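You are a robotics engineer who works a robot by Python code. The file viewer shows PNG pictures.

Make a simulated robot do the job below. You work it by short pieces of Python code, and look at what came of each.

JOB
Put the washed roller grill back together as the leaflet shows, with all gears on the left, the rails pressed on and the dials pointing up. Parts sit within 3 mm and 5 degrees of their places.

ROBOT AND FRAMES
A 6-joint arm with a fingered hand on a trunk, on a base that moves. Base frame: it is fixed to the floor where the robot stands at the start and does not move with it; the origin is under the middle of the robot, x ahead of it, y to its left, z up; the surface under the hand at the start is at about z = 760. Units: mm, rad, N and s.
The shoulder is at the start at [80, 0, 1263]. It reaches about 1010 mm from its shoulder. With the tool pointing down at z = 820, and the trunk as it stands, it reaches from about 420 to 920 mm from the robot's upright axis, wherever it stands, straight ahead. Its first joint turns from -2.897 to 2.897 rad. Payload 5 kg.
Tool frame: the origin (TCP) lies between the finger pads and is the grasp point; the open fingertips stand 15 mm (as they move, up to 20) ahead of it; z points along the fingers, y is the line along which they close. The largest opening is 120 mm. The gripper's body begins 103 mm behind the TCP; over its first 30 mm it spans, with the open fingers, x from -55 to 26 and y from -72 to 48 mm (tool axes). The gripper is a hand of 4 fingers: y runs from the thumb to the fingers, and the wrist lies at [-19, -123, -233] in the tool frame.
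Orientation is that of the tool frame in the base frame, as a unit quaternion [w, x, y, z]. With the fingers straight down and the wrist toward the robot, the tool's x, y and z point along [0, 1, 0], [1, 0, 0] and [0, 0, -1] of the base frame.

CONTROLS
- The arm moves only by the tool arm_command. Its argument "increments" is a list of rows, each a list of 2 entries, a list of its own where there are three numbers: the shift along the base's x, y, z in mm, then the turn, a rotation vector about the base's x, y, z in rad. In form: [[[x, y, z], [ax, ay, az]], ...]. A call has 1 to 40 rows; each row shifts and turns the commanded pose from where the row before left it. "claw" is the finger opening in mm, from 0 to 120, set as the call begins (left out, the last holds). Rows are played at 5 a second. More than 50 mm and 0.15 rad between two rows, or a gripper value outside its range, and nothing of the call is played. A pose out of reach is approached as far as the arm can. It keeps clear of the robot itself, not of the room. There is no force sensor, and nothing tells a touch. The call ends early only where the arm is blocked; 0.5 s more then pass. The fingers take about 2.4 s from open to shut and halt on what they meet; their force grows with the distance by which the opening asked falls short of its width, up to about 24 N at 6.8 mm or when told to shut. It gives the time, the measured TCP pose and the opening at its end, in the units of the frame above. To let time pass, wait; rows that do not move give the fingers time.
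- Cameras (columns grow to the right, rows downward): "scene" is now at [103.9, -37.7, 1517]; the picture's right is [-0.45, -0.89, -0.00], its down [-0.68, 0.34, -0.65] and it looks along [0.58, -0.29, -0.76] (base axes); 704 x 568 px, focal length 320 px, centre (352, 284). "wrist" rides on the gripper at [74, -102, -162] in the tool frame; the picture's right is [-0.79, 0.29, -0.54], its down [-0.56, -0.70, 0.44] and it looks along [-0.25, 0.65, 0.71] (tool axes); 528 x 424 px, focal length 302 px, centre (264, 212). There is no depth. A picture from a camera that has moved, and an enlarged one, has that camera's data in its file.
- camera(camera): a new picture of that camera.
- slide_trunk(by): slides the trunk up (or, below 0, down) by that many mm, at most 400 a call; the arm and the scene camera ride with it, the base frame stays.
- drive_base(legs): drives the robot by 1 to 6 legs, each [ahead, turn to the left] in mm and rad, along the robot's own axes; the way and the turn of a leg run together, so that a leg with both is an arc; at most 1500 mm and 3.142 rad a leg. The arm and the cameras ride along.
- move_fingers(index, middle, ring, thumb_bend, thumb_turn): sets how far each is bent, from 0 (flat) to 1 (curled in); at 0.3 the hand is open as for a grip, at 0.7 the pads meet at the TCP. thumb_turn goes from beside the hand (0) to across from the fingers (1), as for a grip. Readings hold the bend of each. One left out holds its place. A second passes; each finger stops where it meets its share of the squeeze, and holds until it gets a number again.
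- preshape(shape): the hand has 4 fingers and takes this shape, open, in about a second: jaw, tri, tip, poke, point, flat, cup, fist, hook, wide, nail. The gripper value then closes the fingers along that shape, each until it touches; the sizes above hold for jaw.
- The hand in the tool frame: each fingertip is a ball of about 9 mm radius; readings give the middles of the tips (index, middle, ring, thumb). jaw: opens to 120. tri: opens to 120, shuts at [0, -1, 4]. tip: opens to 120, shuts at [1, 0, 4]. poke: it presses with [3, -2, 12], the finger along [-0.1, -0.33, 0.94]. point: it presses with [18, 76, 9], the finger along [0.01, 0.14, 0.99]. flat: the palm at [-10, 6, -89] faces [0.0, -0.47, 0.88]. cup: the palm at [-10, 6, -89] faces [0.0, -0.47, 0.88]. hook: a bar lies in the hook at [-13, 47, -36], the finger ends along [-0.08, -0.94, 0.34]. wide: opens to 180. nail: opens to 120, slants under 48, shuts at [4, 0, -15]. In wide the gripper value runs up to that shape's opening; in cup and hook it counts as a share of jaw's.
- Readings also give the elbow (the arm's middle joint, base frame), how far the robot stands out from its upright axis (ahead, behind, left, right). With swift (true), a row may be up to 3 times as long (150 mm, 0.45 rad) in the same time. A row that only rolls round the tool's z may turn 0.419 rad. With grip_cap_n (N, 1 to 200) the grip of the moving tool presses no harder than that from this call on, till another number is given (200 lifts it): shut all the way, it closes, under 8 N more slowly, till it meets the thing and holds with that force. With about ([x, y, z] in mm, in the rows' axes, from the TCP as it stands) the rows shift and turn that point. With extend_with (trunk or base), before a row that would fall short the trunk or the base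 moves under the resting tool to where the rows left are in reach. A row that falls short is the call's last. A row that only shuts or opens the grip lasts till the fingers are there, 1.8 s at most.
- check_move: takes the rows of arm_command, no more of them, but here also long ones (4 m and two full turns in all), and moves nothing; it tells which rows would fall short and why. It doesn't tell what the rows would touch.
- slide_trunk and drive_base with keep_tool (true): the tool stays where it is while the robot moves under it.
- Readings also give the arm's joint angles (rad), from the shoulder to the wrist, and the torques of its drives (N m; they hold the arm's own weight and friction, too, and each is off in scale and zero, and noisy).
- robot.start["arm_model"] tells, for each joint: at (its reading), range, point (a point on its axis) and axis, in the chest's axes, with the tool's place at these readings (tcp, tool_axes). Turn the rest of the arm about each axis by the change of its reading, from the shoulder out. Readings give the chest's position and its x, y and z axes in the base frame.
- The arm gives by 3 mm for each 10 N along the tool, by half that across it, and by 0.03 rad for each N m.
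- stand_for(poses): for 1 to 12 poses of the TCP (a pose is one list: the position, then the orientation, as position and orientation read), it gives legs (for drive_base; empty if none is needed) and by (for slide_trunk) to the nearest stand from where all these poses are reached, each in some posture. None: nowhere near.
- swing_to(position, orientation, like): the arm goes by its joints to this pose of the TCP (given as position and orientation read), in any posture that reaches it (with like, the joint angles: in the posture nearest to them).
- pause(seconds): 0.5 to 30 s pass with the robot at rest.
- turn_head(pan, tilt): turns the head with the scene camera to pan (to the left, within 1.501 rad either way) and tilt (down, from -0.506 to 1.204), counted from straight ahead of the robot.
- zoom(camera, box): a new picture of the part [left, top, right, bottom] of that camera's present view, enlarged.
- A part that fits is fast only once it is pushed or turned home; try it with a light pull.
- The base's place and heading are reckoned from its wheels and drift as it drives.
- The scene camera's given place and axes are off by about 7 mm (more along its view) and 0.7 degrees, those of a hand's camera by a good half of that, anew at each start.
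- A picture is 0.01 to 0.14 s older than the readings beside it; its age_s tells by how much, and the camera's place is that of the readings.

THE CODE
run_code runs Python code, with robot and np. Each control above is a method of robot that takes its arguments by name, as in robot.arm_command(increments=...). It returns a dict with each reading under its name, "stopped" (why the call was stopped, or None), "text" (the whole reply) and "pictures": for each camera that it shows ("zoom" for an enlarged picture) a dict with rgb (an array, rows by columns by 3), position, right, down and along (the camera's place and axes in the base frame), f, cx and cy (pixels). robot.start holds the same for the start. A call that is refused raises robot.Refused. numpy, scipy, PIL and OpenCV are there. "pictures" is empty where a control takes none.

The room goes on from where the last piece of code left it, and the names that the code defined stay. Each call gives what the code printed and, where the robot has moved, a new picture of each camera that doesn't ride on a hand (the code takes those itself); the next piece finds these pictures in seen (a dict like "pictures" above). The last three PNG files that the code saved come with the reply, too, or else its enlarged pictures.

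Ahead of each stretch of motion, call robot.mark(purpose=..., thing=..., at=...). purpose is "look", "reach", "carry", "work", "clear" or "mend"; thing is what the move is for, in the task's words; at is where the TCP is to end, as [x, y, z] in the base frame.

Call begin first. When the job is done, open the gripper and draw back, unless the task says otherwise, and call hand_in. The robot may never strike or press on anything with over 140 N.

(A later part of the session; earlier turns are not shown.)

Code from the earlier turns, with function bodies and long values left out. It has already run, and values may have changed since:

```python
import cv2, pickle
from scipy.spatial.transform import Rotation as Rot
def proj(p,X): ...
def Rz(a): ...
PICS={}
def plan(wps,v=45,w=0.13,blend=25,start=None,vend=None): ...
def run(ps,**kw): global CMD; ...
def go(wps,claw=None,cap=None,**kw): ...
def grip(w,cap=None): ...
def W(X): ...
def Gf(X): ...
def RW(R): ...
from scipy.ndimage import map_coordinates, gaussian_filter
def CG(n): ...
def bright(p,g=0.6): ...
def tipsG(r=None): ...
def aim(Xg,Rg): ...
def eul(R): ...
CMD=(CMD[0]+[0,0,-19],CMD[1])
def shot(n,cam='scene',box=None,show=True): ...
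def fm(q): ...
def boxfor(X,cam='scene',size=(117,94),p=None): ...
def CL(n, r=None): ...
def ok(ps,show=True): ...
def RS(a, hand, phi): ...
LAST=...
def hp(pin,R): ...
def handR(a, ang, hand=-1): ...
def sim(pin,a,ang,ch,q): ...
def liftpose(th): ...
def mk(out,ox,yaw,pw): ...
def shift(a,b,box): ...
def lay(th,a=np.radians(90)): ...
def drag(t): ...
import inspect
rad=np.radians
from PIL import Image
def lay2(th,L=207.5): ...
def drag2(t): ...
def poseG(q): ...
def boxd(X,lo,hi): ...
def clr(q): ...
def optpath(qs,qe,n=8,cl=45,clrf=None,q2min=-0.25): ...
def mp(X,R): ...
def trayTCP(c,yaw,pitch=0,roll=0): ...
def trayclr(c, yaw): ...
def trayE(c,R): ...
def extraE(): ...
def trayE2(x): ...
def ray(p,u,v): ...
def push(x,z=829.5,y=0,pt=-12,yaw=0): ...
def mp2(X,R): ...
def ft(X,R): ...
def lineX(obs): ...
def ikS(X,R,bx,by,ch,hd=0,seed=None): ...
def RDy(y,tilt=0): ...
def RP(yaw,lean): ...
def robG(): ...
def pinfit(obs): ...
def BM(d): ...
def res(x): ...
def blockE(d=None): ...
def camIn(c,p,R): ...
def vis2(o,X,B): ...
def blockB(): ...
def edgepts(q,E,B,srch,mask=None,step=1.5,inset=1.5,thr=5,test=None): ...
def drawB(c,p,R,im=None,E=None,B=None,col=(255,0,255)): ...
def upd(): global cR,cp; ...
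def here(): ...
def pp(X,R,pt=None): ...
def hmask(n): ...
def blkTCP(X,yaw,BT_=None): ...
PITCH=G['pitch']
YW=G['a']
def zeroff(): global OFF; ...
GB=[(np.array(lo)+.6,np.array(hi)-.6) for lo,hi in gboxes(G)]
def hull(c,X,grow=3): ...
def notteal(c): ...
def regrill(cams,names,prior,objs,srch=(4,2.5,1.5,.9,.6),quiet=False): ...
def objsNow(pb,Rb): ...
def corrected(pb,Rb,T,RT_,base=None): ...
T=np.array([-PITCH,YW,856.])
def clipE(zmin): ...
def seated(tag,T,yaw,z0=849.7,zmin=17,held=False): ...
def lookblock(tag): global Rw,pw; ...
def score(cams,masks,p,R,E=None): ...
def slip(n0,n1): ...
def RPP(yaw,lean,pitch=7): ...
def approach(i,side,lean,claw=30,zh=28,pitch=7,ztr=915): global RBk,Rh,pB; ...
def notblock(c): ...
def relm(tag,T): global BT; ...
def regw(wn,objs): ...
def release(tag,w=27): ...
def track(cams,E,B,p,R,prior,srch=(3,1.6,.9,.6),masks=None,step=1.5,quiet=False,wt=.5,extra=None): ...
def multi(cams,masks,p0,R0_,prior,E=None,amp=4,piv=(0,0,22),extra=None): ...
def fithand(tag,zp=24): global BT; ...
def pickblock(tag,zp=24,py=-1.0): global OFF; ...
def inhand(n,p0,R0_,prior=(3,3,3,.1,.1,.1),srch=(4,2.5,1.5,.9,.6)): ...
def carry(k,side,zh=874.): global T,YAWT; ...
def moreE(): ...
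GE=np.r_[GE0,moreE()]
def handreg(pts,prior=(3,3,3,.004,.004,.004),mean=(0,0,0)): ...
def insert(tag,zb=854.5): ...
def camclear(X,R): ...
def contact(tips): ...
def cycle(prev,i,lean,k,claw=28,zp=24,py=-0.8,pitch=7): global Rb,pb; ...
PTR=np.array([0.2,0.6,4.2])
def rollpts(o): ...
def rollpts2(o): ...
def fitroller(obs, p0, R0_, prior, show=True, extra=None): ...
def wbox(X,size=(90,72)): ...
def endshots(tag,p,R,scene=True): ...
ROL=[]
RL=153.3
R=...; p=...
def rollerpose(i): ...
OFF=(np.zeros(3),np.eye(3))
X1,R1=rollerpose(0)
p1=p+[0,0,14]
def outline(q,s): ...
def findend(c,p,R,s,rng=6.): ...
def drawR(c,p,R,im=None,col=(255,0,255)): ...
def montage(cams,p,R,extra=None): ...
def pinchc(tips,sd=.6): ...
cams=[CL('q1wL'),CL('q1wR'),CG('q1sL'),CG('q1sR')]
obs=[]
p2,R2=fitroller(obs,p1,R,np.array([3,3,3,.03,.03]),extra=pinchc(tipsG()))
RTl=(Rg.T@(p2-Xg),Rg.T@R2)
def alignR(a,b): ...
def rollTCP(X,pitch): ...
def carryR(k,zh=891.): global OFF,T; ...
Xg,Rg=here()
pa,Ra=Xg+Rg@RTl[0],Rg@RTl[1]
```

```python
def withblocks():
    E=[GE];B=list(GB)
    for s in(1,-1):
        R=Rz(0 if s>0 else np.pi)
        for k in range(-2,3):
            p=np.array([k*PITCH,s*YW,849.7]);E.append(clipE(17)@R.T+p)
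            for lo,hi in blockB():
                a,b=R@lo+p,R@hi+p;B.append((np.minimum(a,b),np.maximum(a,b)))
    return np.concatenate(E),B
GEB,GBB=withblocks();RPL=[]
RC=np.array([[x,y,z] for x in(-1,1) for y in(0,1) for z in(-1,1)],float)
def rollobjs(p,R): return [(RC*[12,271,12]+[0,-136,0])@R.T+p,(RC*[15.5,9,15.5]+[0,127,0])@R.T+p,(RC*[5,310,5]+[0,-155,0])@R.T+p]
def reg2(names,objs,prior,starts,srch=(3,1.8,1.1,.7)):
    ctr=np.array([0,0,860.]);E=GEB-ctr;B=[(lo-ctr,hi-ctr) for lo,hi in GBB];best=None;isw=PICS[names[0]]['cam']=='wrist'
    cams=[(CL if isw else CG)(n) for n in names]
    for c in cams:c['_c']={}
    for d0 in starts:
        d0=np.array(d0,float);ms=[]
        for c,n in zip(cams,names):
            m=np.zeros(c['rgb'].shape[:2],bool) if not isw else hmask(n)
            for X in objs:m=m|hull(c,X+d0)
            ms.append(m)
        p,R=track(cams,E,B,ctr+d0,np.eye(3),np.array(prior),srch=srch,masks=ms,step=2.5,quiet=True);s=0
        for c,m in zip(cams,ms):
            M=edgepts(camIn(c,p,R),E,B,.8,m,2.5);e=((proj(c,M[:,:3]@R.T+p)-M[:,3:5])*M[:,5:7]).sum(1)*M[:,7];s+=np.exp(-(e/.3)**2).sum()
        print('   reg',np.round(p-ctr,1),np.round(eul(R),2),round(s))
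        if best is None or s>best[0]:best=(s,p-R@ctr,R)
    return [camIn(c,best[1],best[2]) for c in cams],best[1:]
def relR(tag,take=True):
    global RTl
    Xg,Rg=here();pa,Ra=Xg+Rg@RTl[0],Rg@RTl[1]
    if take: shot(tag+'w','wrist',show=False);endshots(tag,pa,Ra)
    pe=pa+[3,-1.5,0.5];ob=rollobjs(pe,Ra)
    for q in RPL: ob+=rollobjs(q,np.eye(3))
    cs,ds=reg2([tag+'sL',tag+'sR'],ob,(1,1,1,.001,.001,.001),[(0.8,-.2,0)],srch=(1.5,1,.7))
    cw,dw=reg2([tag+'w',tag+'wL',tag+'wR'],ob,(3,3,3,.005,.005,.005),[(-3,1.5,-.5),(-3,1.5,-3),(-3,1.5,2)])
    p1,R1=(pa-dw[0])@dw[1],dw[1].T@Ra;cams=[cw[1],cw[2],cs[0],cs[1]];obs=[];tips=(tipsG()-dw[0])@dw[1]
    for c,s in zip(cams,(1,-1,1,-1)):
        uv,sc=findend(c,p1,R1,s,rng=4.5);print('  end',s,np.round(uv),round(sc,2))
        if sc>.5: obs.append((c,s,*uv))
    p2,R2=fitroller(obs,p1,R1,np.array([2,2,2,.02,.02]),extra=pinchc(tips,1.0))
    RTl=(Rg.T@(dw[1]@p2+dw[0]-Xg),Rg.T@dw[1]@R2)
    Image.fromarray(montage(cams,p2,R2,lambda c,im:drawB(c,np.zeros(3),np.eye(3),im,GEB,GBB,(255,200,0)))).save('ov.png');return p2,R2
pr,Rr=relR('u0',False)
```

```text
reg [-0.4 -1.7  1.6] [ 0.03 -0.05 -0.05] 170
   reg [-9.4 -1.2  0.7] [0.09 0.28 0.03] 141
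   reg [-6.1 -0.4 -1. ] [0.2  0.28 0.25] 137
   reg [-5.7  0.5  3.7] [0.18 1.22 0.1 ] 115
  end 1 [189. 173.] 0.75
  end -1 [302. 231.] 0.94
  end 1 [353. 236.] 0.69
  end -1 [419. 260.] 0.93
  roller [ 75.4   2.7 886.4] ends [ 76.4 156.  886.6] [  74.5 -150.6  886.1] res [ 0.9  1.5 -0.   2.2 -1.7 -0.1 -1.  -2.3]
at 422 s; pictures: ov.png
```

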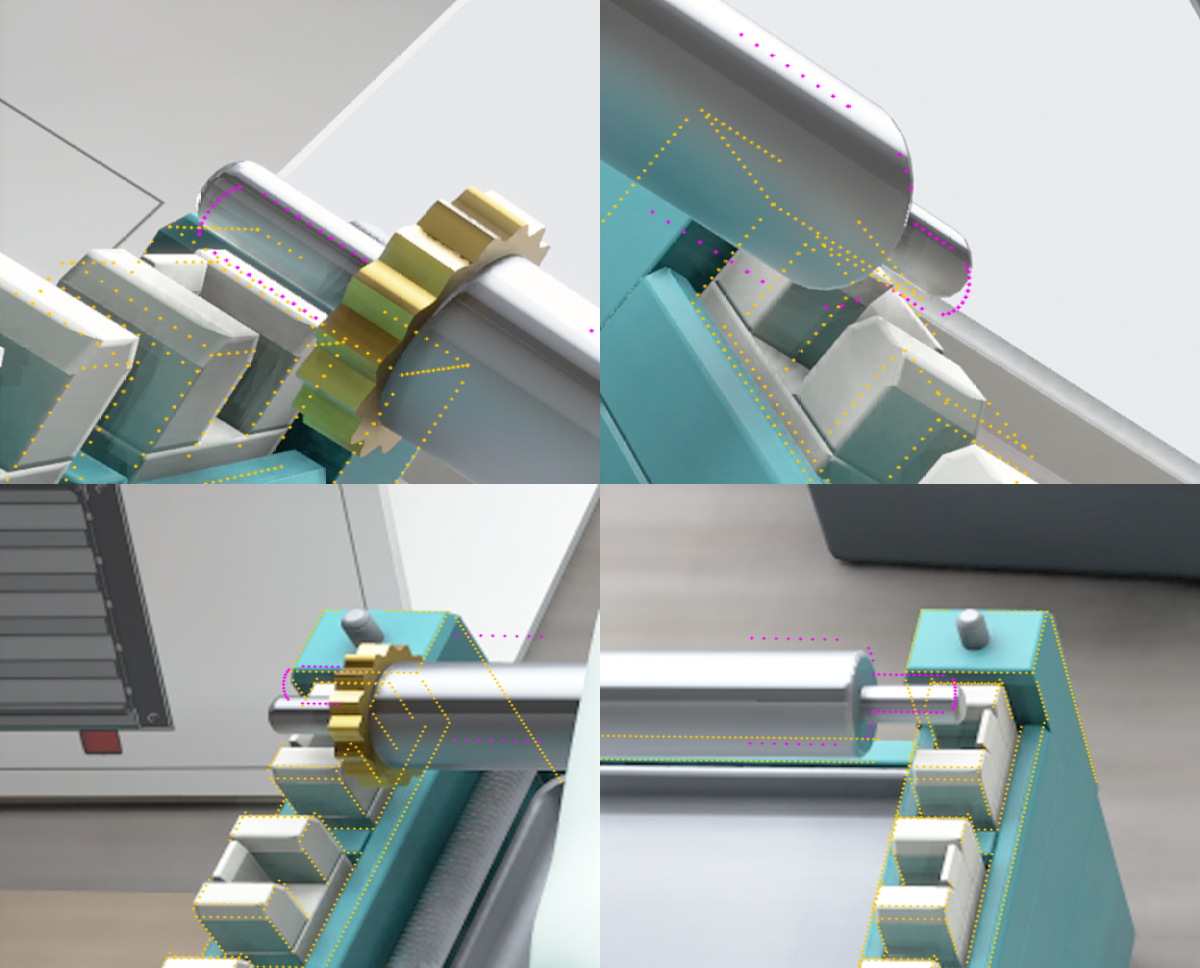

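```python
def samples(q,E,B,mask,step=2.):
    X=[];Tn=[]
    for A,Bb in E:
        L=np.linalg.norm(Bb-A)
        if L<3:continue
        n=max(2,int((L-2)/step)+1);X.append(A+np.linspace(1/L,1-1/L,n)[:,None]*(Bb-A));Tn.append(np.tile((Bb-A)/L,(n,1)))
    X=np.concatenate(X);Tn=np.concatenate(Tn);k=(X-q['position'])@q['along']>30;X,Tn=X[k],Tn[k];u=proj(q,X);H,Wd=q['rgb'].shape[:2]
    k=(u[:,0]>5)&(u[:,0]<Wd-5)&(u[:,1]>5)&(u[:,1]<H-5);X,Tn,u=X[k],Tn[k],u[k];k=~mask[u[:,1].astype(int),u[:,0].astype(int)];X,Tn=X[k],Tn[k];k=vis2(q['position'],X,B);return X[k],Tn[k]
def gridreg(cams,masks,d0,rng=5,st=.75,E=None,B=None,sd=3.):
    E=GEB if E is None else E;B=GBB if B is None else B
    g=np.arange(-rng,rng+.01,st);D=np.stack(np.meshgrid(g,g,g,indexing='ij'),-1).reshape(-1,3);S=np.zeros(len(D));N=0
    for c,m in zip(cams,masks):
        q=camIn(c,np.array(d0,float),np.eye(3));X,Tn=samples(q,E,B,m)
        if not len(X):continue
        sg=max(.7,.3*c['f']/np.median((X-q['position'])@q['along']));img=np.sqrt(gaussian_filter(c['rgb'].astype(np.float32),(sg,sg,0)))*16*sg;gy,gx=np.gradient(img,axis=(0,1));H,Wd=img.shape[:2]
        t=proj(q,X+Tn*.3)-proj(q,X);t/=np.linalg.norm(t,axis=1)[:,None]
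        for x,ti in zip(X,t):
            u=proj(q,x+D);xx=np.clip(u[:,0].astype(int),0,Wd-1);yy=np.clip(u[:,1].astype(int),0,H-1)
            a=np.linalg.norm(-gx[yy,xx]*ti[1]+gy[yy,xx]*ti[0],axis=-1);b=np.linalg.norm(gx[yy,xx]*ti[0]+gy[yy,xx]*ti[1],axis=-1);S+=np.clip(a-1.5*b,0,8)/8
        N+=len(X)
    S2=S-(D**2).sum(1)/sd**2*.5*2;j=S2.argmax();return d0+D[j],S[j]/N,N
def reg3(names,objs,d0,prior,rng=5,sd=3.):
    isw=PICS[names[0]]['cam']=='wrist';cams=[(CL if isw else CG)(n) for n in names];ms=[];d0=np.array(d0,float)
    for c,n in zip(cams,names):
        c['_c']={};m=hmask(n) if isw else np.zeros(c['rgb'].shape[:2],bool)
        for X in objs:m=m|hull(c,X+d0)
        ms.append(m)
    d,s,N=gridreg(cams,ms,d0,rng,sd=sd);ctr=np.array([0,0,860.]);E=GEB-ctr;B=[(lo-ctr,hi-ctr) for lo,hi in GBB]
    p,R=track(cams,E,B,ctr+d,np.eye(3),np.array(prior),srch=(1.1,.8,.6),masks=ms,step=2.5,quiet=True);print('   reg',np.round(d,1),round(s,2),N,'->',np.round(p-ctr,1),np.round(eul(R),2))
    return [camIn(c,p-R@ctr,R) for c in cams],(p-R@ctr,R)
def relR(tag,take=True):
    global RTl
    Xg,Rg=here();pa,Ra=Xg+Rg@RTl[0],Rg@RTl[1]
    if take: shot(tag+'w','wrist',show=False);endshots(tag,pa,Ra)
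    d0=np.array([-3,1.,-.5]);ob=rollobjs(pa-d0,Ra)
    for q in RPL: ob+=rollobjs(q,np.eye(3))
    cs,ds=reg3([tag+'sL',tag+'sR'],ob,(0.8,-.2,0),(.5,.5,.5,.0005,.0005,.0005),rng=.75,sd=.4)
    cw,dw=reg3([tag+'w',tag+'wL',tag+'wR'],ob,d0,(1,1,1,.003,.003,.003))
    p1,R1=(pa-dw[0])@dw[1],dw[1].T@Ra;cams=[cw[1],cw[2],cs[0],cs[1]];obs=[];tips=(tipsG()-dw[0])@dw[1]
    for c,s in zip(cams,(1,-1,1,-1)):
        uv,sc=findend(c,p1,R1,s,rng=3.5);print('  end',s,np.round(uv),round(sc,2))
        if sc>.5: obs.append((c,s,*uv))
    p2,R2=fitroller(obs,p1,R1,np.array([2,2,2,.02,.02]),extra=pinchc(tips,1.0))
    RTl=(Rg.T@(dw[1]@p2+dw[0]-Xg),Rg.T@dw[1]@R2)
    Image.fromarray(montage(cams,p2,R2,lambda c,im:drawB(c,np.zeros(3),np.eye(3),im,GEB,GBB,(255,200,0)))).save('ov.png');return p2,R2
Xg,Rg=here();RTl=(Rg.T@(pa-Xg),Rg.T@Ra)
pr,Rr=relR('u0',False)
```

```text
reg [ 0.8 -1.   0. ] 0.7 466 -> [ 0.2 -1.5  0.9] [ 0.03 -0.01 -0.02]
   reg [-5.   0.5  1.2] 0.78 284 -> [-5.3  0.4  1.4] [-0.09  0.1  -0.08]
  end 1 [189. 173.] 0.75
  end -1 [302. 231.] 0.94
  end 1 [324. 272.] 0.92
  end -1 [418. 259.] 0.94
  roller [ 69.5   1.  887.2] ends [ 66.9 154.3 888.5] [  72.1 -152.3  885.9] res [-0.7 -0.5  0.1  0.3  0.5 -0.4  0.3 -0.3]
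at 422 s; pictures: ov.png
```

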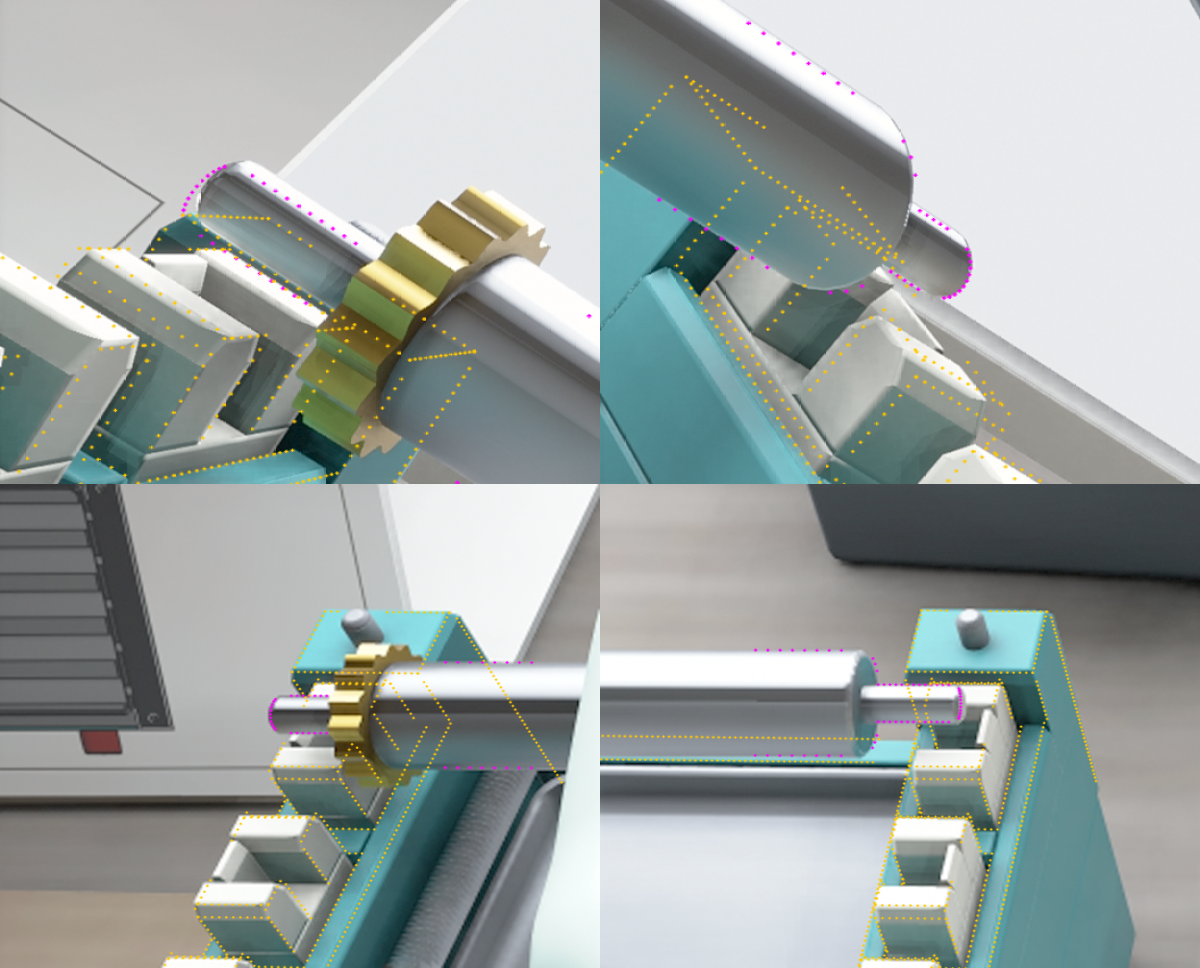

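```python
def corrR(p,R,X):
    Wr=RW(np.eye(3));dR=Wr@alignR(R[:,1],np.array([0,1.,0]))@Wr.T;c=CMD[0]+CMD[1]@RTl[0]
    return (c+Wr@(np.array(X,float)-p)+dR@(CMD[0]-c),dR@CMD[1])
T[0]=71.7
r=go([corrR(pr,Rr,[T[0],0,884.8])],v=3,w=0.012);pr,Rr=relR('u0b')
```

```text
rows 4 bad [] min margin 1.07 max step 0.01 elbow z 934 q end [-0.81  0.37  0.    1.46 -1.12 -0.94  1.07]
stopped None t 423.4 pos [796.2, -402.3, 888.2] w 18.8 q [-0.82, 0.365, 0.0, 1.45, -1.133, -0.939, 1.094]
  err [-3.01  2.21 -3.52] [ 4.8 -4.5 -1.5] tips [[11.1, 17.0, 4.5], [-11.4, 17.6, 3.9], [-33.0, -4.2, -77.7], [0.3, -18.2, 3.1]]
   reg [ 0.8 -1.   0. ] 0.72 464 -> [ 0.2 -1.2  0.8] [ 0.02 -0.01 -0.01]
   reg [-5.   0.5  0.5] 0.79 291 -> [-5.2  0.4  0.9] [-0.08  0.07 -0.06]
  end 1 [194. 161.] 0.82
  end -1 [304. 236.] 0.94
  end 1 [326. 263.] 0.96
  end -1 [412. 261.] 0.9
  roller [ 73.2  -0.6 884.9] ends [ 73.8 152.7 885.2] [  72.6 -153.9  884.7] res [-0.8  0.1  0.2  0.2 -0.2 -0.7  0.6 -0.2]
at 423 s; pictures: scene, ov.png
```

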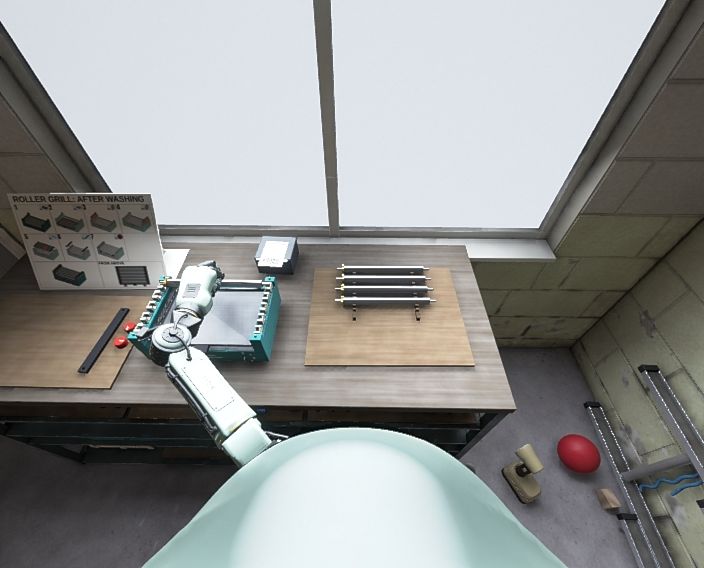

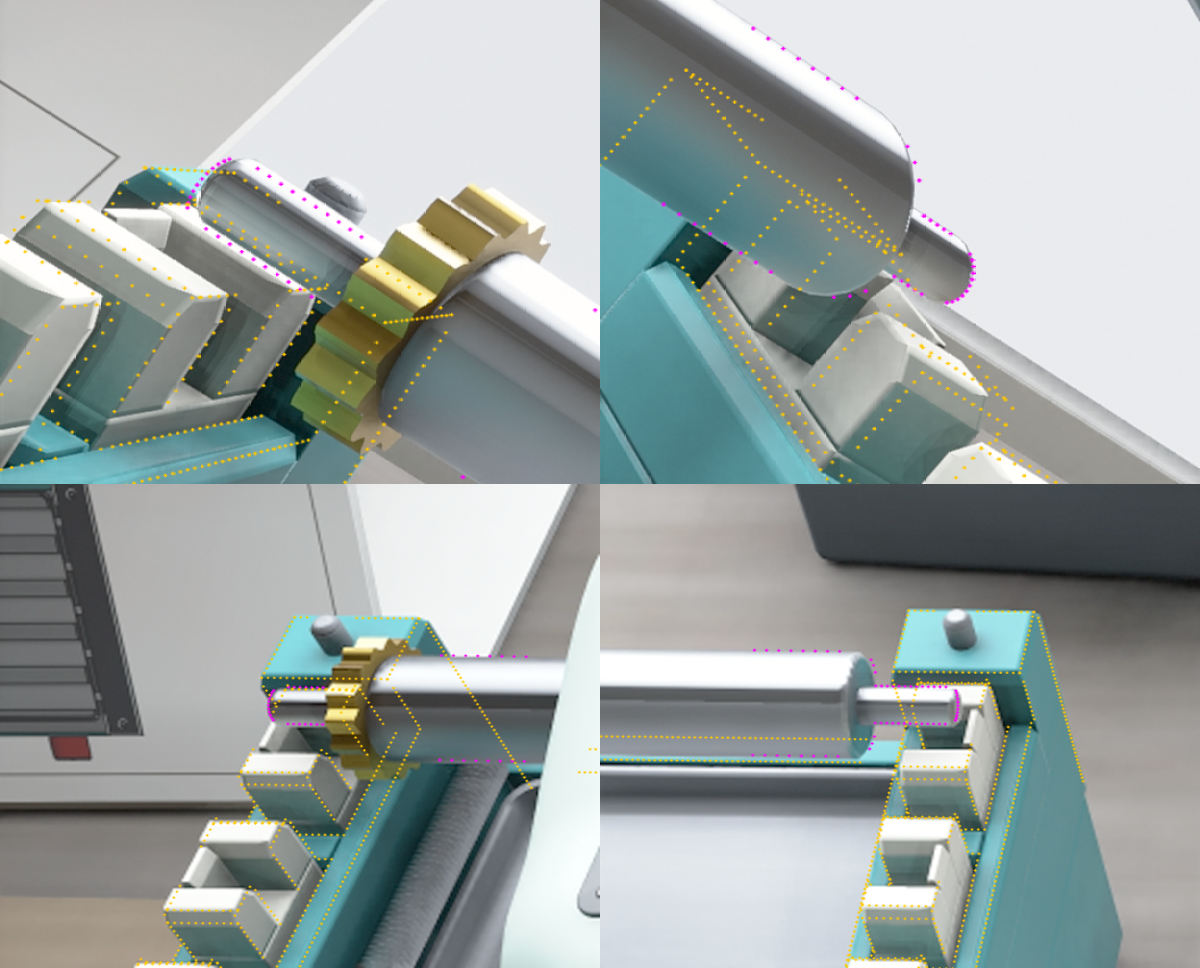

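```python
def lowerR(tag,z=870.5,bias=(-0.4,0,0)):
    p=pr+bias
    r=go([corrR(p,Rr,[T[0],0,min(p[2]-1.5,885)]),corrR(p,Rr,[T[0],0,z])],v=4,w=0.012,blend=1.2)
    return relR(tag)
pr,Rr=lowerR('u0c')
```

```text
rows 6 bad [] min margin 1.07 max step 0.02 elbow z 934 q end [-0.82  0.36  0.    1.42 -1.15 -0.92  1.11]
stopped None t 424.9 pos [797.8, -400.3, 874.5] w 18.8 q [-0.82, 0.358, 0.0, 1.417, -1.157, -0.916, 1.136]
  err [-0.54  3.23 -2.78] [ 6.4 -4.4  2.2] tips [[11.1, 17.0, 4.5], [-11.4, 17.6, 3.9], [-33.0, -4.2, -77.7], [0.3, -18.2, 3.1]]
   reg [ 0.8 -1.   0. ] 0.74 524 -> [-0.  -1.4  1. ] [ 0.03 -0.01  0.  ]
   reg [-1.2  2.   1.2] 0.82 303 -> [-1.8  1.7  1.1] [-0.03 -0.14  0.07]
  end 1 [191. 196.] 0.55
  end -1 [329. 233.] 0.63
  end 1 [319. 256.] 0.68
  end -1 [423. 278.] 0.81
  roller [ 70.9   0.  871.9] ends [ 72.4 153.3 870.6] [  69.4 -153.3  873.1] res [ 0.8 -2.8 -0.6  0.2  3.   2.1 -1.7 -0.2]
at 425 s; pictures: scene, ov.png
```

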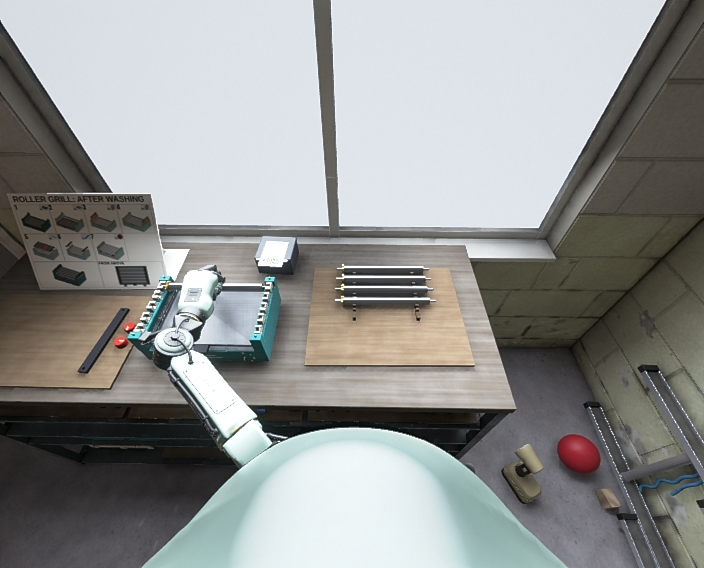

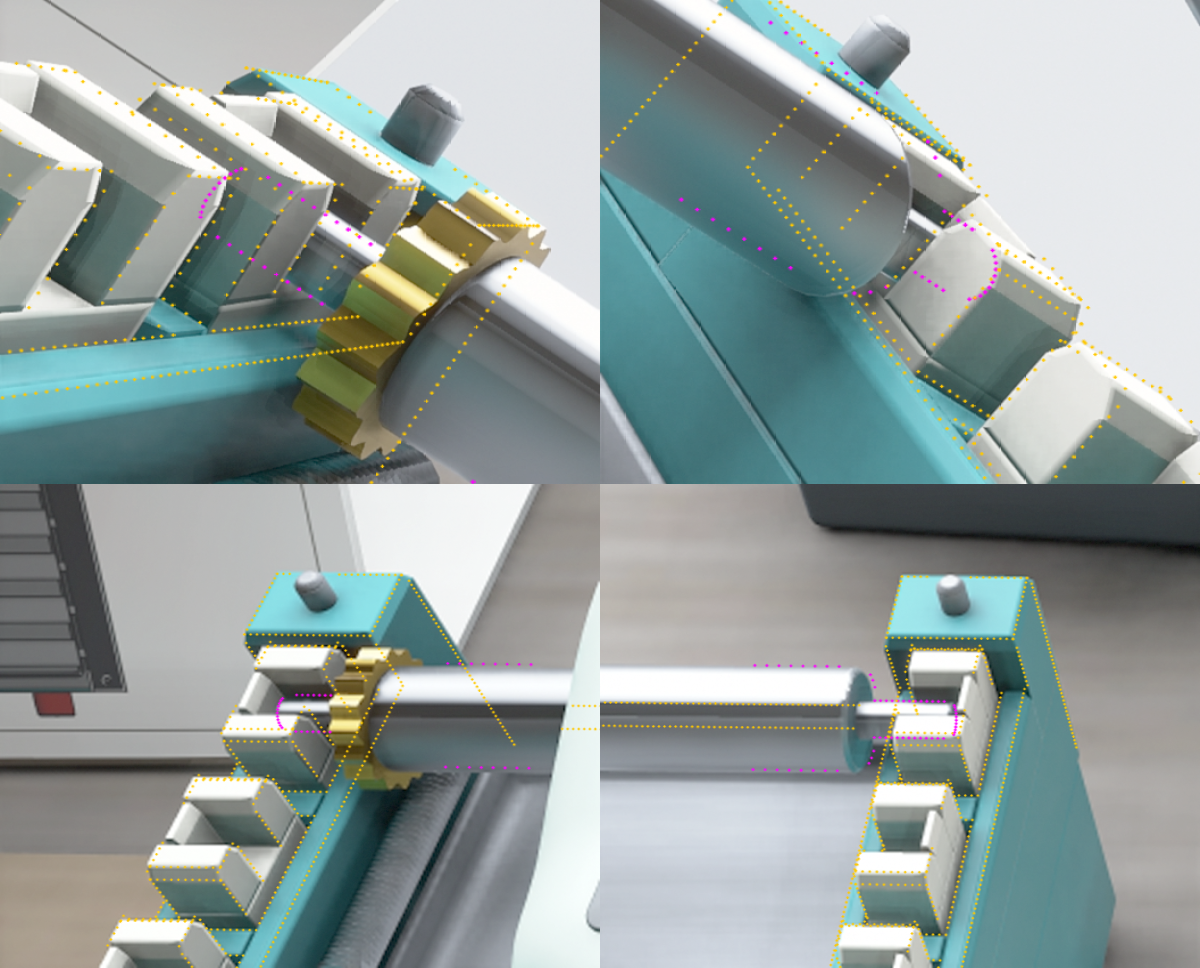

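```python
def releaseR():
    robot.mark(purpose='clear',thing='roller',at=(CMD[0]-CMD[1][:,2]*45).tolist());r=grip(28);RPL.append(np.array([T[0],0,869.5]))
def pickR(i):
    global OFF,RTl
    upd();OFF=(np.zeros(3),np.eye(3));Xg,Rg=Gf(CMD[0]),RW(np.eye(3)).T@CMD[1];X1,R1=rollerpose(i);a=Xg-Rg[:,2]*42
    m=np.array([a[0]+(X1[0]-a[0])*.45,-215,925.]);m0=np.array([a[0]+(X1[0]-a[0])*.15,-70,928.])
    wp=[aim(a,Rg),aim(m0,RDy(0,34)),aim(m,RDy(0,22)),pp(X1+[0,8,62],R1,PTR),pp(X1+[0,0,22],R1,PTR)]
    ps=plan(wp,v=46,w=0.13,blend=14);ps+=plan([pp(X1,R1,PTR)],v=6,start=ps[-1])
    robot.mark(purpose='reach',thing='roller',at=W(X1).tolist());assert ok(ps,False)
    r=run(ps,claw=27.);assert not r['stopped'];c=ROL[i][0]+[-1.7,1.2,.4];print('  open tips',np.round(tipsG()-c,1)[[0,1,3]].tolist())
    r=grip(0,cap=16);t=tipsG()-c;print('  shut tips',np.round(t,1)[[0,1,3]].tolist());assert 16<LAST['width']<23
    Xg,Rg=here();RTl=(Rg.T@(c-Xg),Rg.T@Rz(rad(ROL[i][1]-0.2)))
def relR(tag,take=True):
    global RTl
    Xg,Rg=here();pa,Ra=Xg+Rg@RTl[0],Rg@RTl[1]
    if take: shot(tag+'w','wrist',show=False);endshots(tag,pa,Ra)
    o=[(CL(tag+'w'+n),s,*findend(CL(tag+'w'+n),pa,Ra,s,rng=7)[0]) for n,s in(('L',1),('R',-1))]
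    pa,Ra=fitroller(o,pa,Ra,np.array([2,2,2,.012,.012]),extra=pinchc(tipsG(),.7))
    d0=np.array([-3.5,1.,0.5]);ob=rollobjs(pa-d0,Ra)
    for q in RPL: ob+=rollobjs(q,np.eye(3))
    cs,ds=reg3([tag+'sL',tag+'sR'],ob,(0.8,-.2,0),(.5,.5,.5,.0005,.0005,.0005),rng=.75,sd=.4)
    cw,dw=reg3([tag+'w',tag+'wL',tag+'wR'],ob,d0,(1,1,1,.003,.003,.003))
    p1,R1=(pa-dw[0])@dw[1],dw[1].T@Ra;cams=[cw[1],cw[2],cs[0],cs[1]];obs=[];tips=(tipsG()-dw[0])@dw[1]
    for c,s in zip(cams,(1,-1,1,-1)):
        uv,sc=findend(c,p1,R1,s,rng=3.2);print('  end',s,np.round(uv),round(sc,2),end=';')
        if sc>.66: obs.append((c,s,*uv))
    p2,R2=fitroller(obs,p1,R1,np.array([2,2,2,.02,.02]),extra=pinchc(tips,1.0))
    RTl=(Rg.T@(dw[1]@p2+dw[0]-Xg),Rg.T@dw[1]@R2)
    Image.fromarray(montage(cams,p2,R2,lambda c,im:drawB(c,np.zeros(3),np.eye(3),im,GEB,GBB,(255,200,0)))).save('ov.png');return p2,R2
releaseR();pickR(1)
shot('z80','scene',box=boxfor([40,0,870],size=(130,105)))
carryR(1,892.);pr,Rr=relR('u1')
```

```text
stopped None t 426.4 pos [797.9, -400.3, 874.5] w 28.5 q [-0.82, 0.358, 0.0, 1.415, -1.157, -0.915, 1.136]
  err [-0.44  3.23 -2.78] [ 6.4 -4.4  2.2] tips [[10.7, 21.4, 5.3], [-12.9, 22.7, 4.9], [-32.5, -8.1, -69.0], [-1.3, -23.2, 2.9]]
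rows 22 bad [] min margin 0.57 max step 0.19 elbow z 912 q end [ 0.25  0.25  0.    1.67  0.21 -1.09 -0.27]
stopped None t 431.2 pos [658.3, -870.3, 792.8] w 26.3 q [0.246, 0.241, 0.0, 1.676, 0.211, -1.086, -0.262]
  err [-0.79  1.42 -0.88] [ 3.3 -0.7 -4.1] tips [[10.7, 21.4, 5.3], [-11.5, 21.8, 5.8], [-33.2, -8.9, -65.1], [-0.5, -24.1, 3.7]]
  open tips [[21.2, 12.7, 4.4], [21.8, -9.5, 3.9], [-23.6, 1.2, -3.5]]
stopped None t 432.5 pos [656.5, -870.3, 791.2] w 17.2 q [0.246, 0.239, 0.0, 1.676, 0.213, -1.084, -0.262]
  err [-2.59  1.42 -2.48] [ 3.3 -0.7 -4.1] tips [[10.5, 18.4, 5.2], [-11.5, 18.4, 4.8], [-34.1, -8.2, -71.4], [0.6, -16.5, 2.9]]
  shut tips [[16.5, 11.9, 2.3], [16.6, -10.1, 2.6], [-18.0, 1.8, -2.8]]
lowest axis over wall 913.3501643038163
rows 20 bad [] min margin 0.50 max step 0.11 elbow z 900 q end [-0.87  0.3   0.    1.57 -1.12 -0.99  1.07]
stopped None t 436.9 pos [760.9, -386.8, 890.6] w 16.0 q [-0.874, 0.295, 0.0, 1.559, -1.129, -0.988, 1.094]
  err [-1.13  3.84 -3.2 ] [ 5.2 -2.5  1.1] tips [[10.5, 18.4, 5.2], [-11.5, 18.4, 4.8], [-33.2, -5.4, -78.4], [-0.7, -18.4, 3.1]]
  roller [ 31.    4.1 888.1] ends [ 32.  157.4 888.2] [  30.1 -149.2  888. ] res [ 0.1 -0.  -0.  -0.1]
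   reg [ 0.8 -1.   0. ] 0.77 523 -> [-0.  -1.2  0.7] [ 0.02 -0.01 -0.  ]
   reg [-3.2  1.2  0. ] 0.78 192 -> [-3.   1.2 -0.3] [-0.03  0.04  0.07]
  end 1 [174. 178.] 0.75;  end -1 [313. 247.] 0.81;  end 1 [327. 274.] 0.85;  end -1 [403. 281.] 0.93;  roller [ 34.    3.4 888.2] ends [ 35.6 156.7 888. ] [  32.3 -149.9  888.5] res [-0.6  0.2  0.2  0.1 -0.2 -0.6  0.6 -0.1]
at 437 s; pictures: scene, z80.png, ov.png
```

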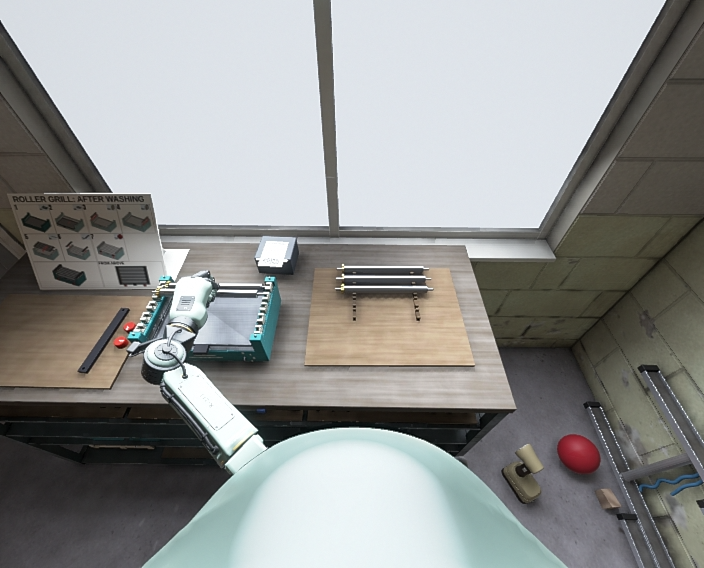

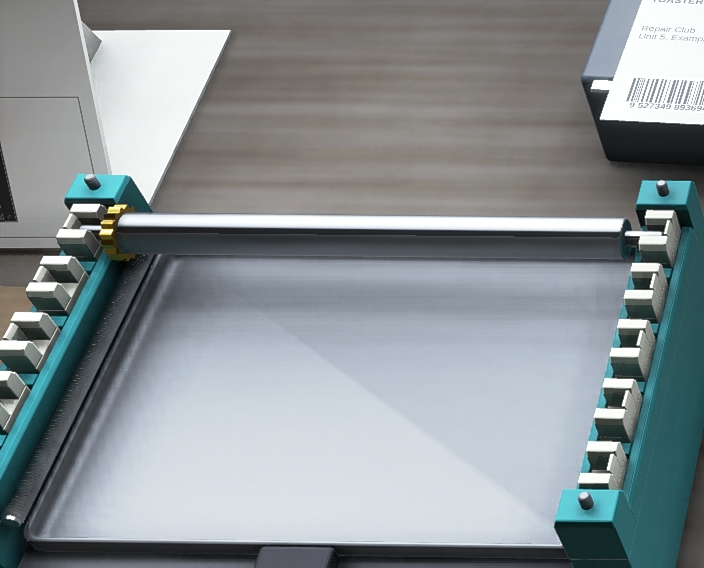

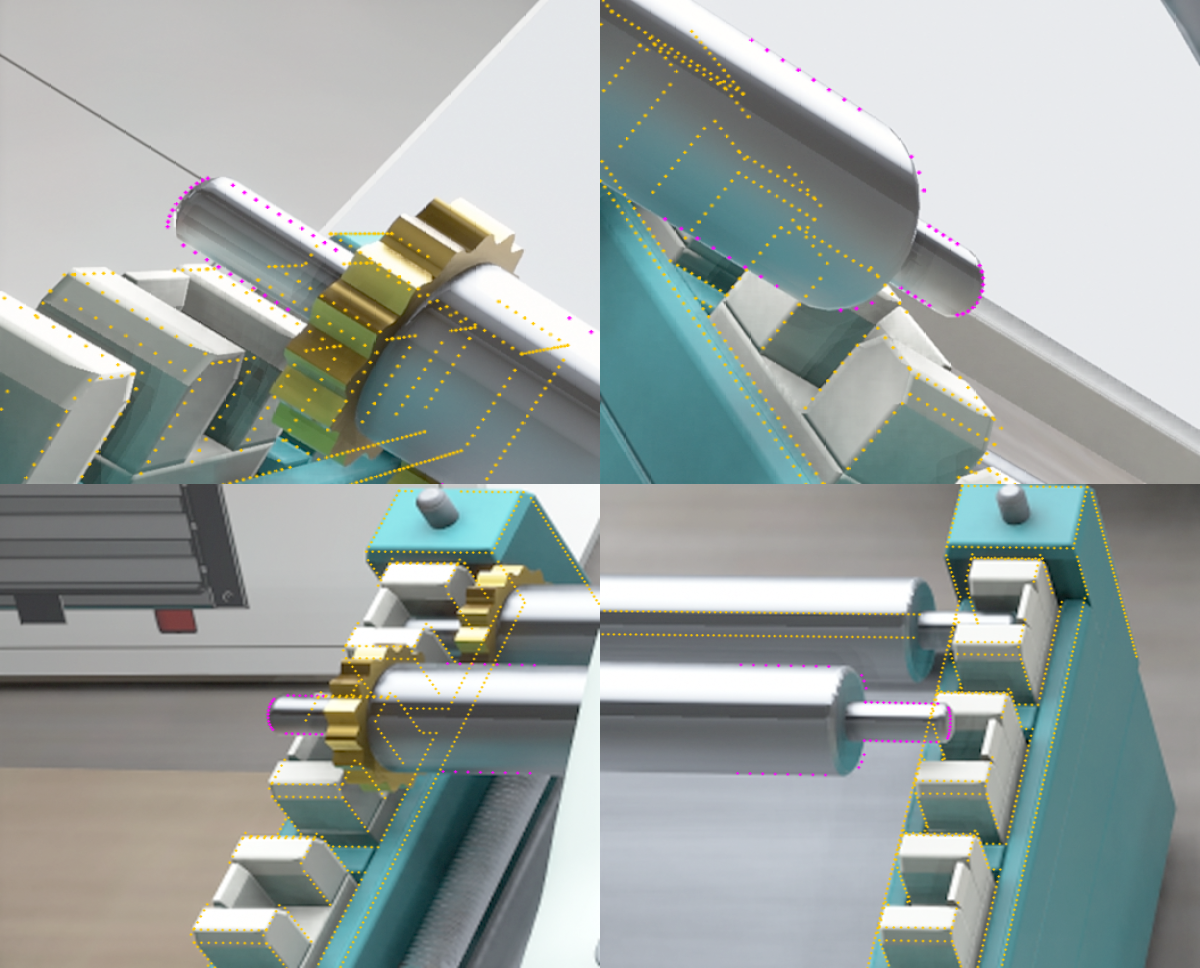

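```python
def lookR(tag):
    Xg,Rg=here();p=np.array([T[0],0,870.]);endshots(tag,p,np.eye(3))
    ims=[cv2.resize(bright(PICS[tag+n]),(600,484),interpolation=cv2.INTER_AREA) for n in('wL','wR','sL','sR')];Image.fromarray(np.vstack([np.hstack(ims[:2]),np.hstack(ims[2:])])).save('ov.png')
def layR(tag):
    global pr,Rr
    e=np.array([pr+Rr@[0,s*RL,0]-[T[0],s*RL,0] for s in(1,-1)])
    if abs(e[:,0]).max()>2.5 or abs(e[:,1]).max()>2:
        r=go([corrR(pr,Rr,[T[0]-.3,0,885])],v=3,w=0.012);pr,Rr=relR(tag+'b')
        e=np.array([pr+Rr@[0,s*RL,0]-[T[0],s*RL,0] for s in(1,-1)]);assert abs(e[:,0]).max()<3 and abs(e[:,1]).max()<2
    p=pr+[-0.4,0,0]
    r=go([corrR(p,Rr,[T[0],0,min(p[2]-1.5,885)]),corrR(p,Rr,[T[0],0,870.5])],v=4,w=0.012,blend=1.2);lookR(tag+'c')
layR('u1')
```

```text
rows 4 bad [] min margin 0.99 max step 0.02 elbow z 922 q end [-0.86  0.28  0.    1.57 -1.11 -0.97  1.07]
stopped None t 437.8 pos [760.5, -391.6, 887.1] w 17.0 q [-0.862, 0.283, 0.0, 1.566, -1.119, -0.967, 1.089]
  err [-1.93  2.86 -3.46] [ 6.6 -3.3  2. ] tips [[10.7, 18.4, 3.7], [-10.0, 17.2, 5.0], [-33.2, -5.4, -78.4], [1.3, -16.8, 3.5]]
  roller [ 32.9   1.1 884.6] ends [ 33.4 154.4 888.3] [  32.4 -152.1  880.8] res [ 0.   0.   0.  -0.1]
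   reg [ 0.8 -1.   0. ] 0.75 527 -> [ 0.1 -1.3  0.8] [ 0.03 -0.01 -0.01]
   reg [-3.2  1.2  0.8] 0.74 228 -> [-3.   1.3  0.5] [-0.1  -0.05  0.02]
  end 1 [186. 135.] 0.76;  end -1 [282. 258.] 0.86;  end 1 [312. 255.] 0.9;  end -1 [412. 282.] 0.9;  roller [ 35.1  -0.4 884.1] ends [ 35.  152.8 888.3] [  35.3 -153.6  879.9] res [-0.7  0.1  0.2 -0.3 -0.2 -0.7  0.8  0.3]
rows 8 bad [] min margin 0.99 max step 0.02 elbow z 922 q end [-0.86  0.29  0.    1.53 -1.14 -0.96  1.09]
stopped None t 439.7 pos [762.6, -391.8, 874.3] w 17.0 q [-0.866, 0.286, 0.0, 1.524, -1.147, -0.96, 1.107]
  err [-1.08  2.6  -2.71] [ 3.9 -1.8  2.1] tips [[10.7, 18.4, 3.7], [-10.0, 17.2, 5.0], [-33.2, -5.4, -78.4], [1.3, -16.8, 3.5]]
at 440 s; pictures: scene, ov.png
```

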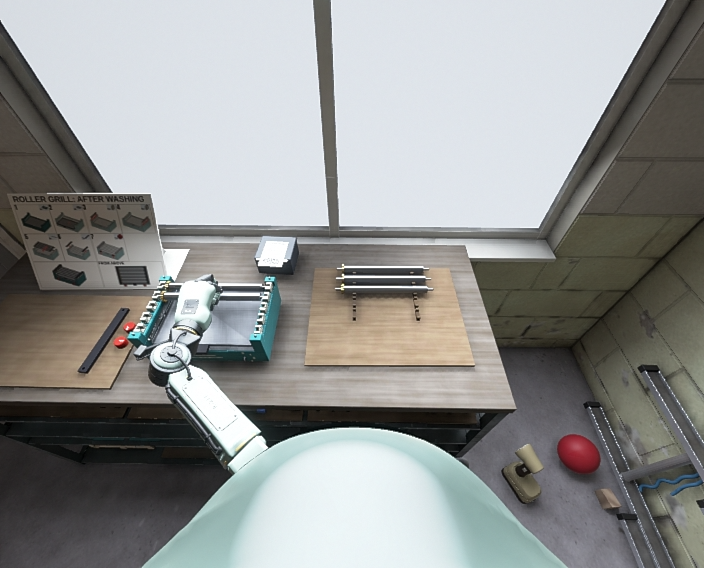

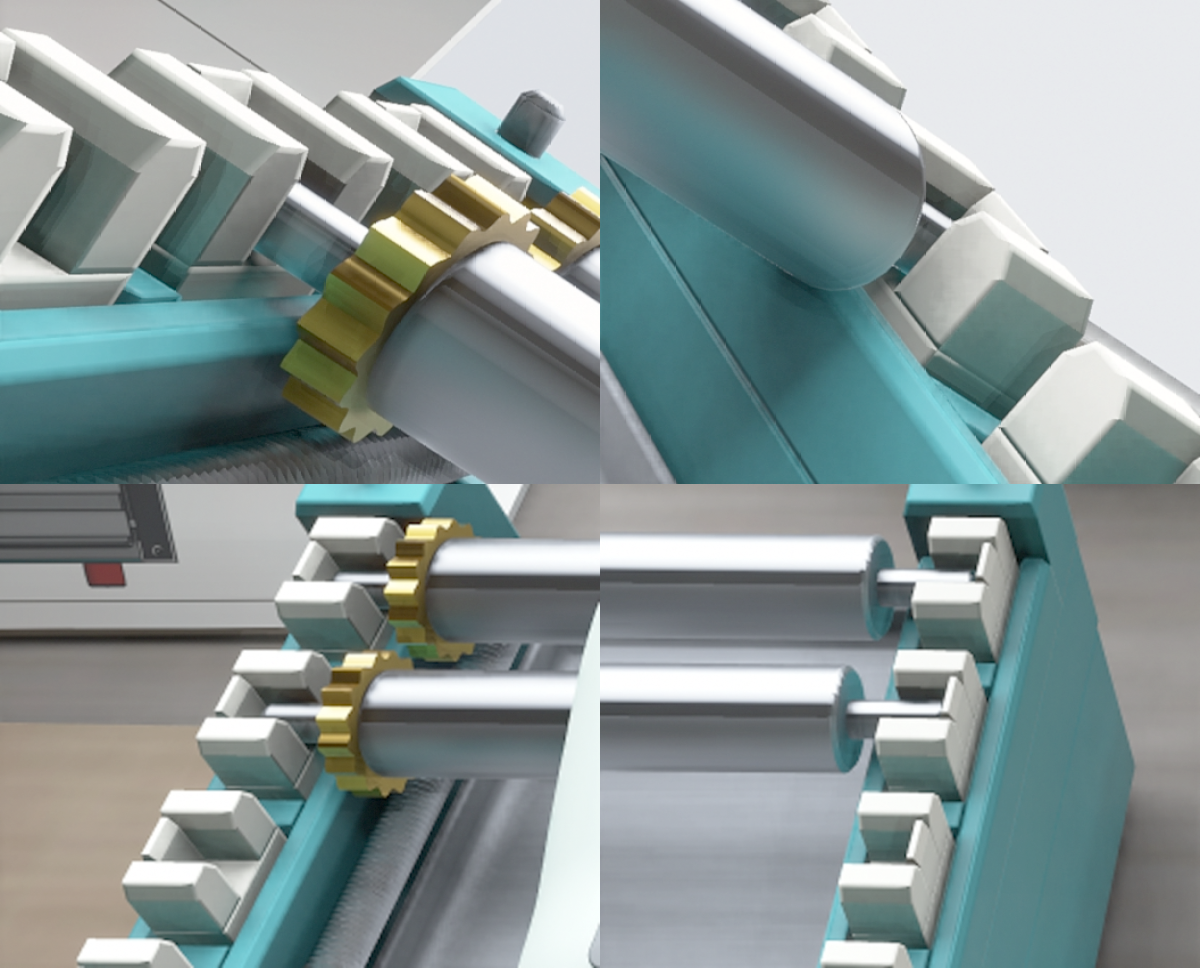

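```python
src=inspect.getsource(carryR).replace("Th=T+[-1.5,0.5,0]","Th=T+[-0.2,-2.0,0]");exec(src)
releaseR();pickR(2)
shot('z81','scene',box=boxfor([40,0,870],size=(130,105)))
carryR(0,892.);pr,Rr=relR('u2')
```

```text
stopped None t 441.2 pos [762.6, -391.5, 874.3] w 27.7 q [-0.866, 0.286, 0.0, 1.525, -1.147, -0.96, 1.105]
  err [-1.08  2.9  -2.71] [ 2.4 -2.9  1.7] tips [[11.5, 23.4, 4.3], [-11.6, 23.1, 4.8], [-33.1, -7.7, -69.2], [-0.2, -23.5, 3.4]]
rows 23 bad [] min margin 0.58 max step 0.18 elbow z 913 q end [ 0.23  0.35  0.    1.52  0.2  -1.04 -0.25]
stopped None t 446.2 pos [700.1, -882.3, 792.9] w 27.7 q [0.222, 0.347, 0.0, 1.522, 0.199, -1.037, -0.246]
  err [-0.33  3.63 -0.78] [ 4.3 -2.4 -2.6] tips [[11.5, 23.4, 4.3], [-11.2, 23.1, 5.2], [-33.4, -8.4, -65.7], [-0.2, -23.5, 3.4]]
  open tips [[22.6, 15.8, 5.9], [22.7, -6.9, 4.9], [-23.3, 3.7, -3.0]]
stopped None t 447.7 pos [700.1, -883.8, 792.0] w 16.9 q [0.222, 0.347, 0.0, 1.52, 0.199, -1.037, -0.248]
  err [-0.33  2.13 -1.68] [ 5.9 -1.3 -2.5] tips [[10.3, 16.8, 5.6], [-12.2, 17.3, 5.1], [-32.6, -7.7, -73.5], [0.6, -18.0, 3.2]]
  shut tips [[16.9, 13.1, 2.4], [17.5, -9.4, 2.8], [-17.5, 3.2, -2.6]]
lowest axis over wall 895.2763476913135
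Traceback (most recent call last):
  File "code214", line 4, in <module>
    carryR(0,892.);pr,Rr=relR('u2')
    ~~~~~~^^^^^^^^
AssertionError
at 448 s; pictures: scene, z81.png
```

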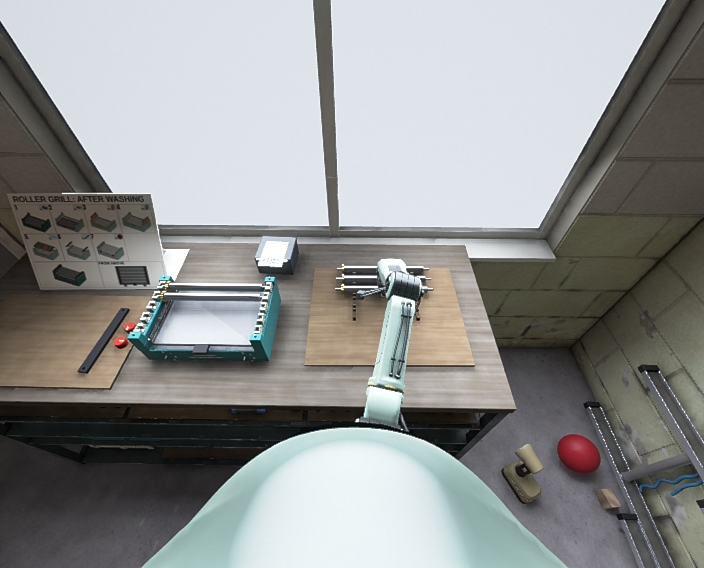

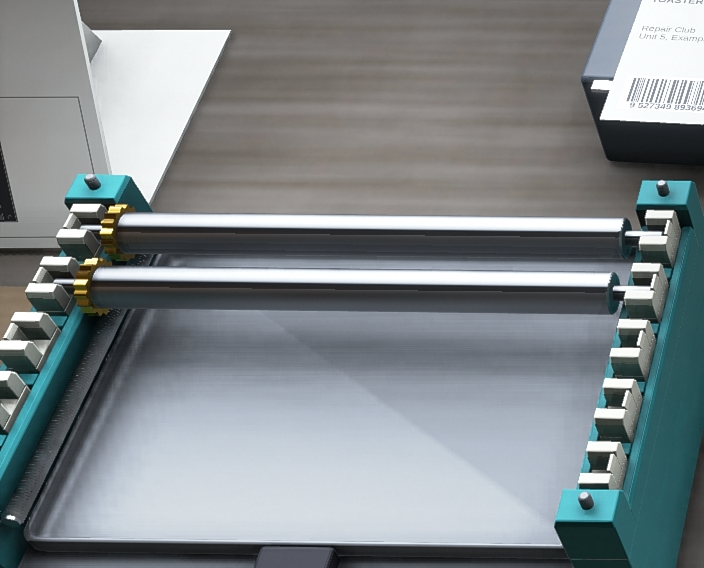

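```python
src=src.replace("(X[:,1]<-2)","(X[:,1]<-5)");exec(src);SRC_CARRY=src
carryR(0,892.);pr,Rr=relR('u2')
```

```text
lowest axis over wall 913.6315739451602
rows 20 bad [] min margin 0.52 max step 0.12 elbow z 901 q end [-0.92  0.24  0.    1.65 -1.13 -1.04  1.07]
stopped None t 452.2 pos [729.0, -377.8, 890.4] w 16.6 q [-0.923, 0.236, 0.0, 1.642, -1.14, -1.037, 1.086]
  err [-1.19  2.8  -5.04] [-0.1 -2.2  4.7] tips [[10.3, 16.8, 5.6], [-12.2, 17.3, 5.1], [-33.0, -6.5, -78.0], [0.6, -18.0, 3.2]]
  roller [ -2.1   1.1 887.1] ends [ -1.9 154.4 888. ] [  -2.3 -152.2  886.3] res [ 0.1  0.  -0.  -0.1]
   reg [ 0.8 -1.   0. ] 0.7 455 -> [-0.  -1.2  0.7] [ 0.02  0.   -0.01]
   reg [-2.5  2.8  0. ] 0.7 142 -> [-2.4  2.7  0. ] [-0.03  0.02 -0.06]
  end 1 [186. 158.] 0.74;  end -1 [300. 243.] 0.82;  end 1 [325. 266.] 0.9;  end -1 [415. 280.] 0.86;  roller [  0.   -1.2 886.9] ends [  0.4 152.1 887.7] [  -0.3 -154.5  886.2] res [-0.6  0.   0.2  0.1 -0.1 -0.5  0.5 -0.2]
at 452 s; pictures: scene, ov.png
```

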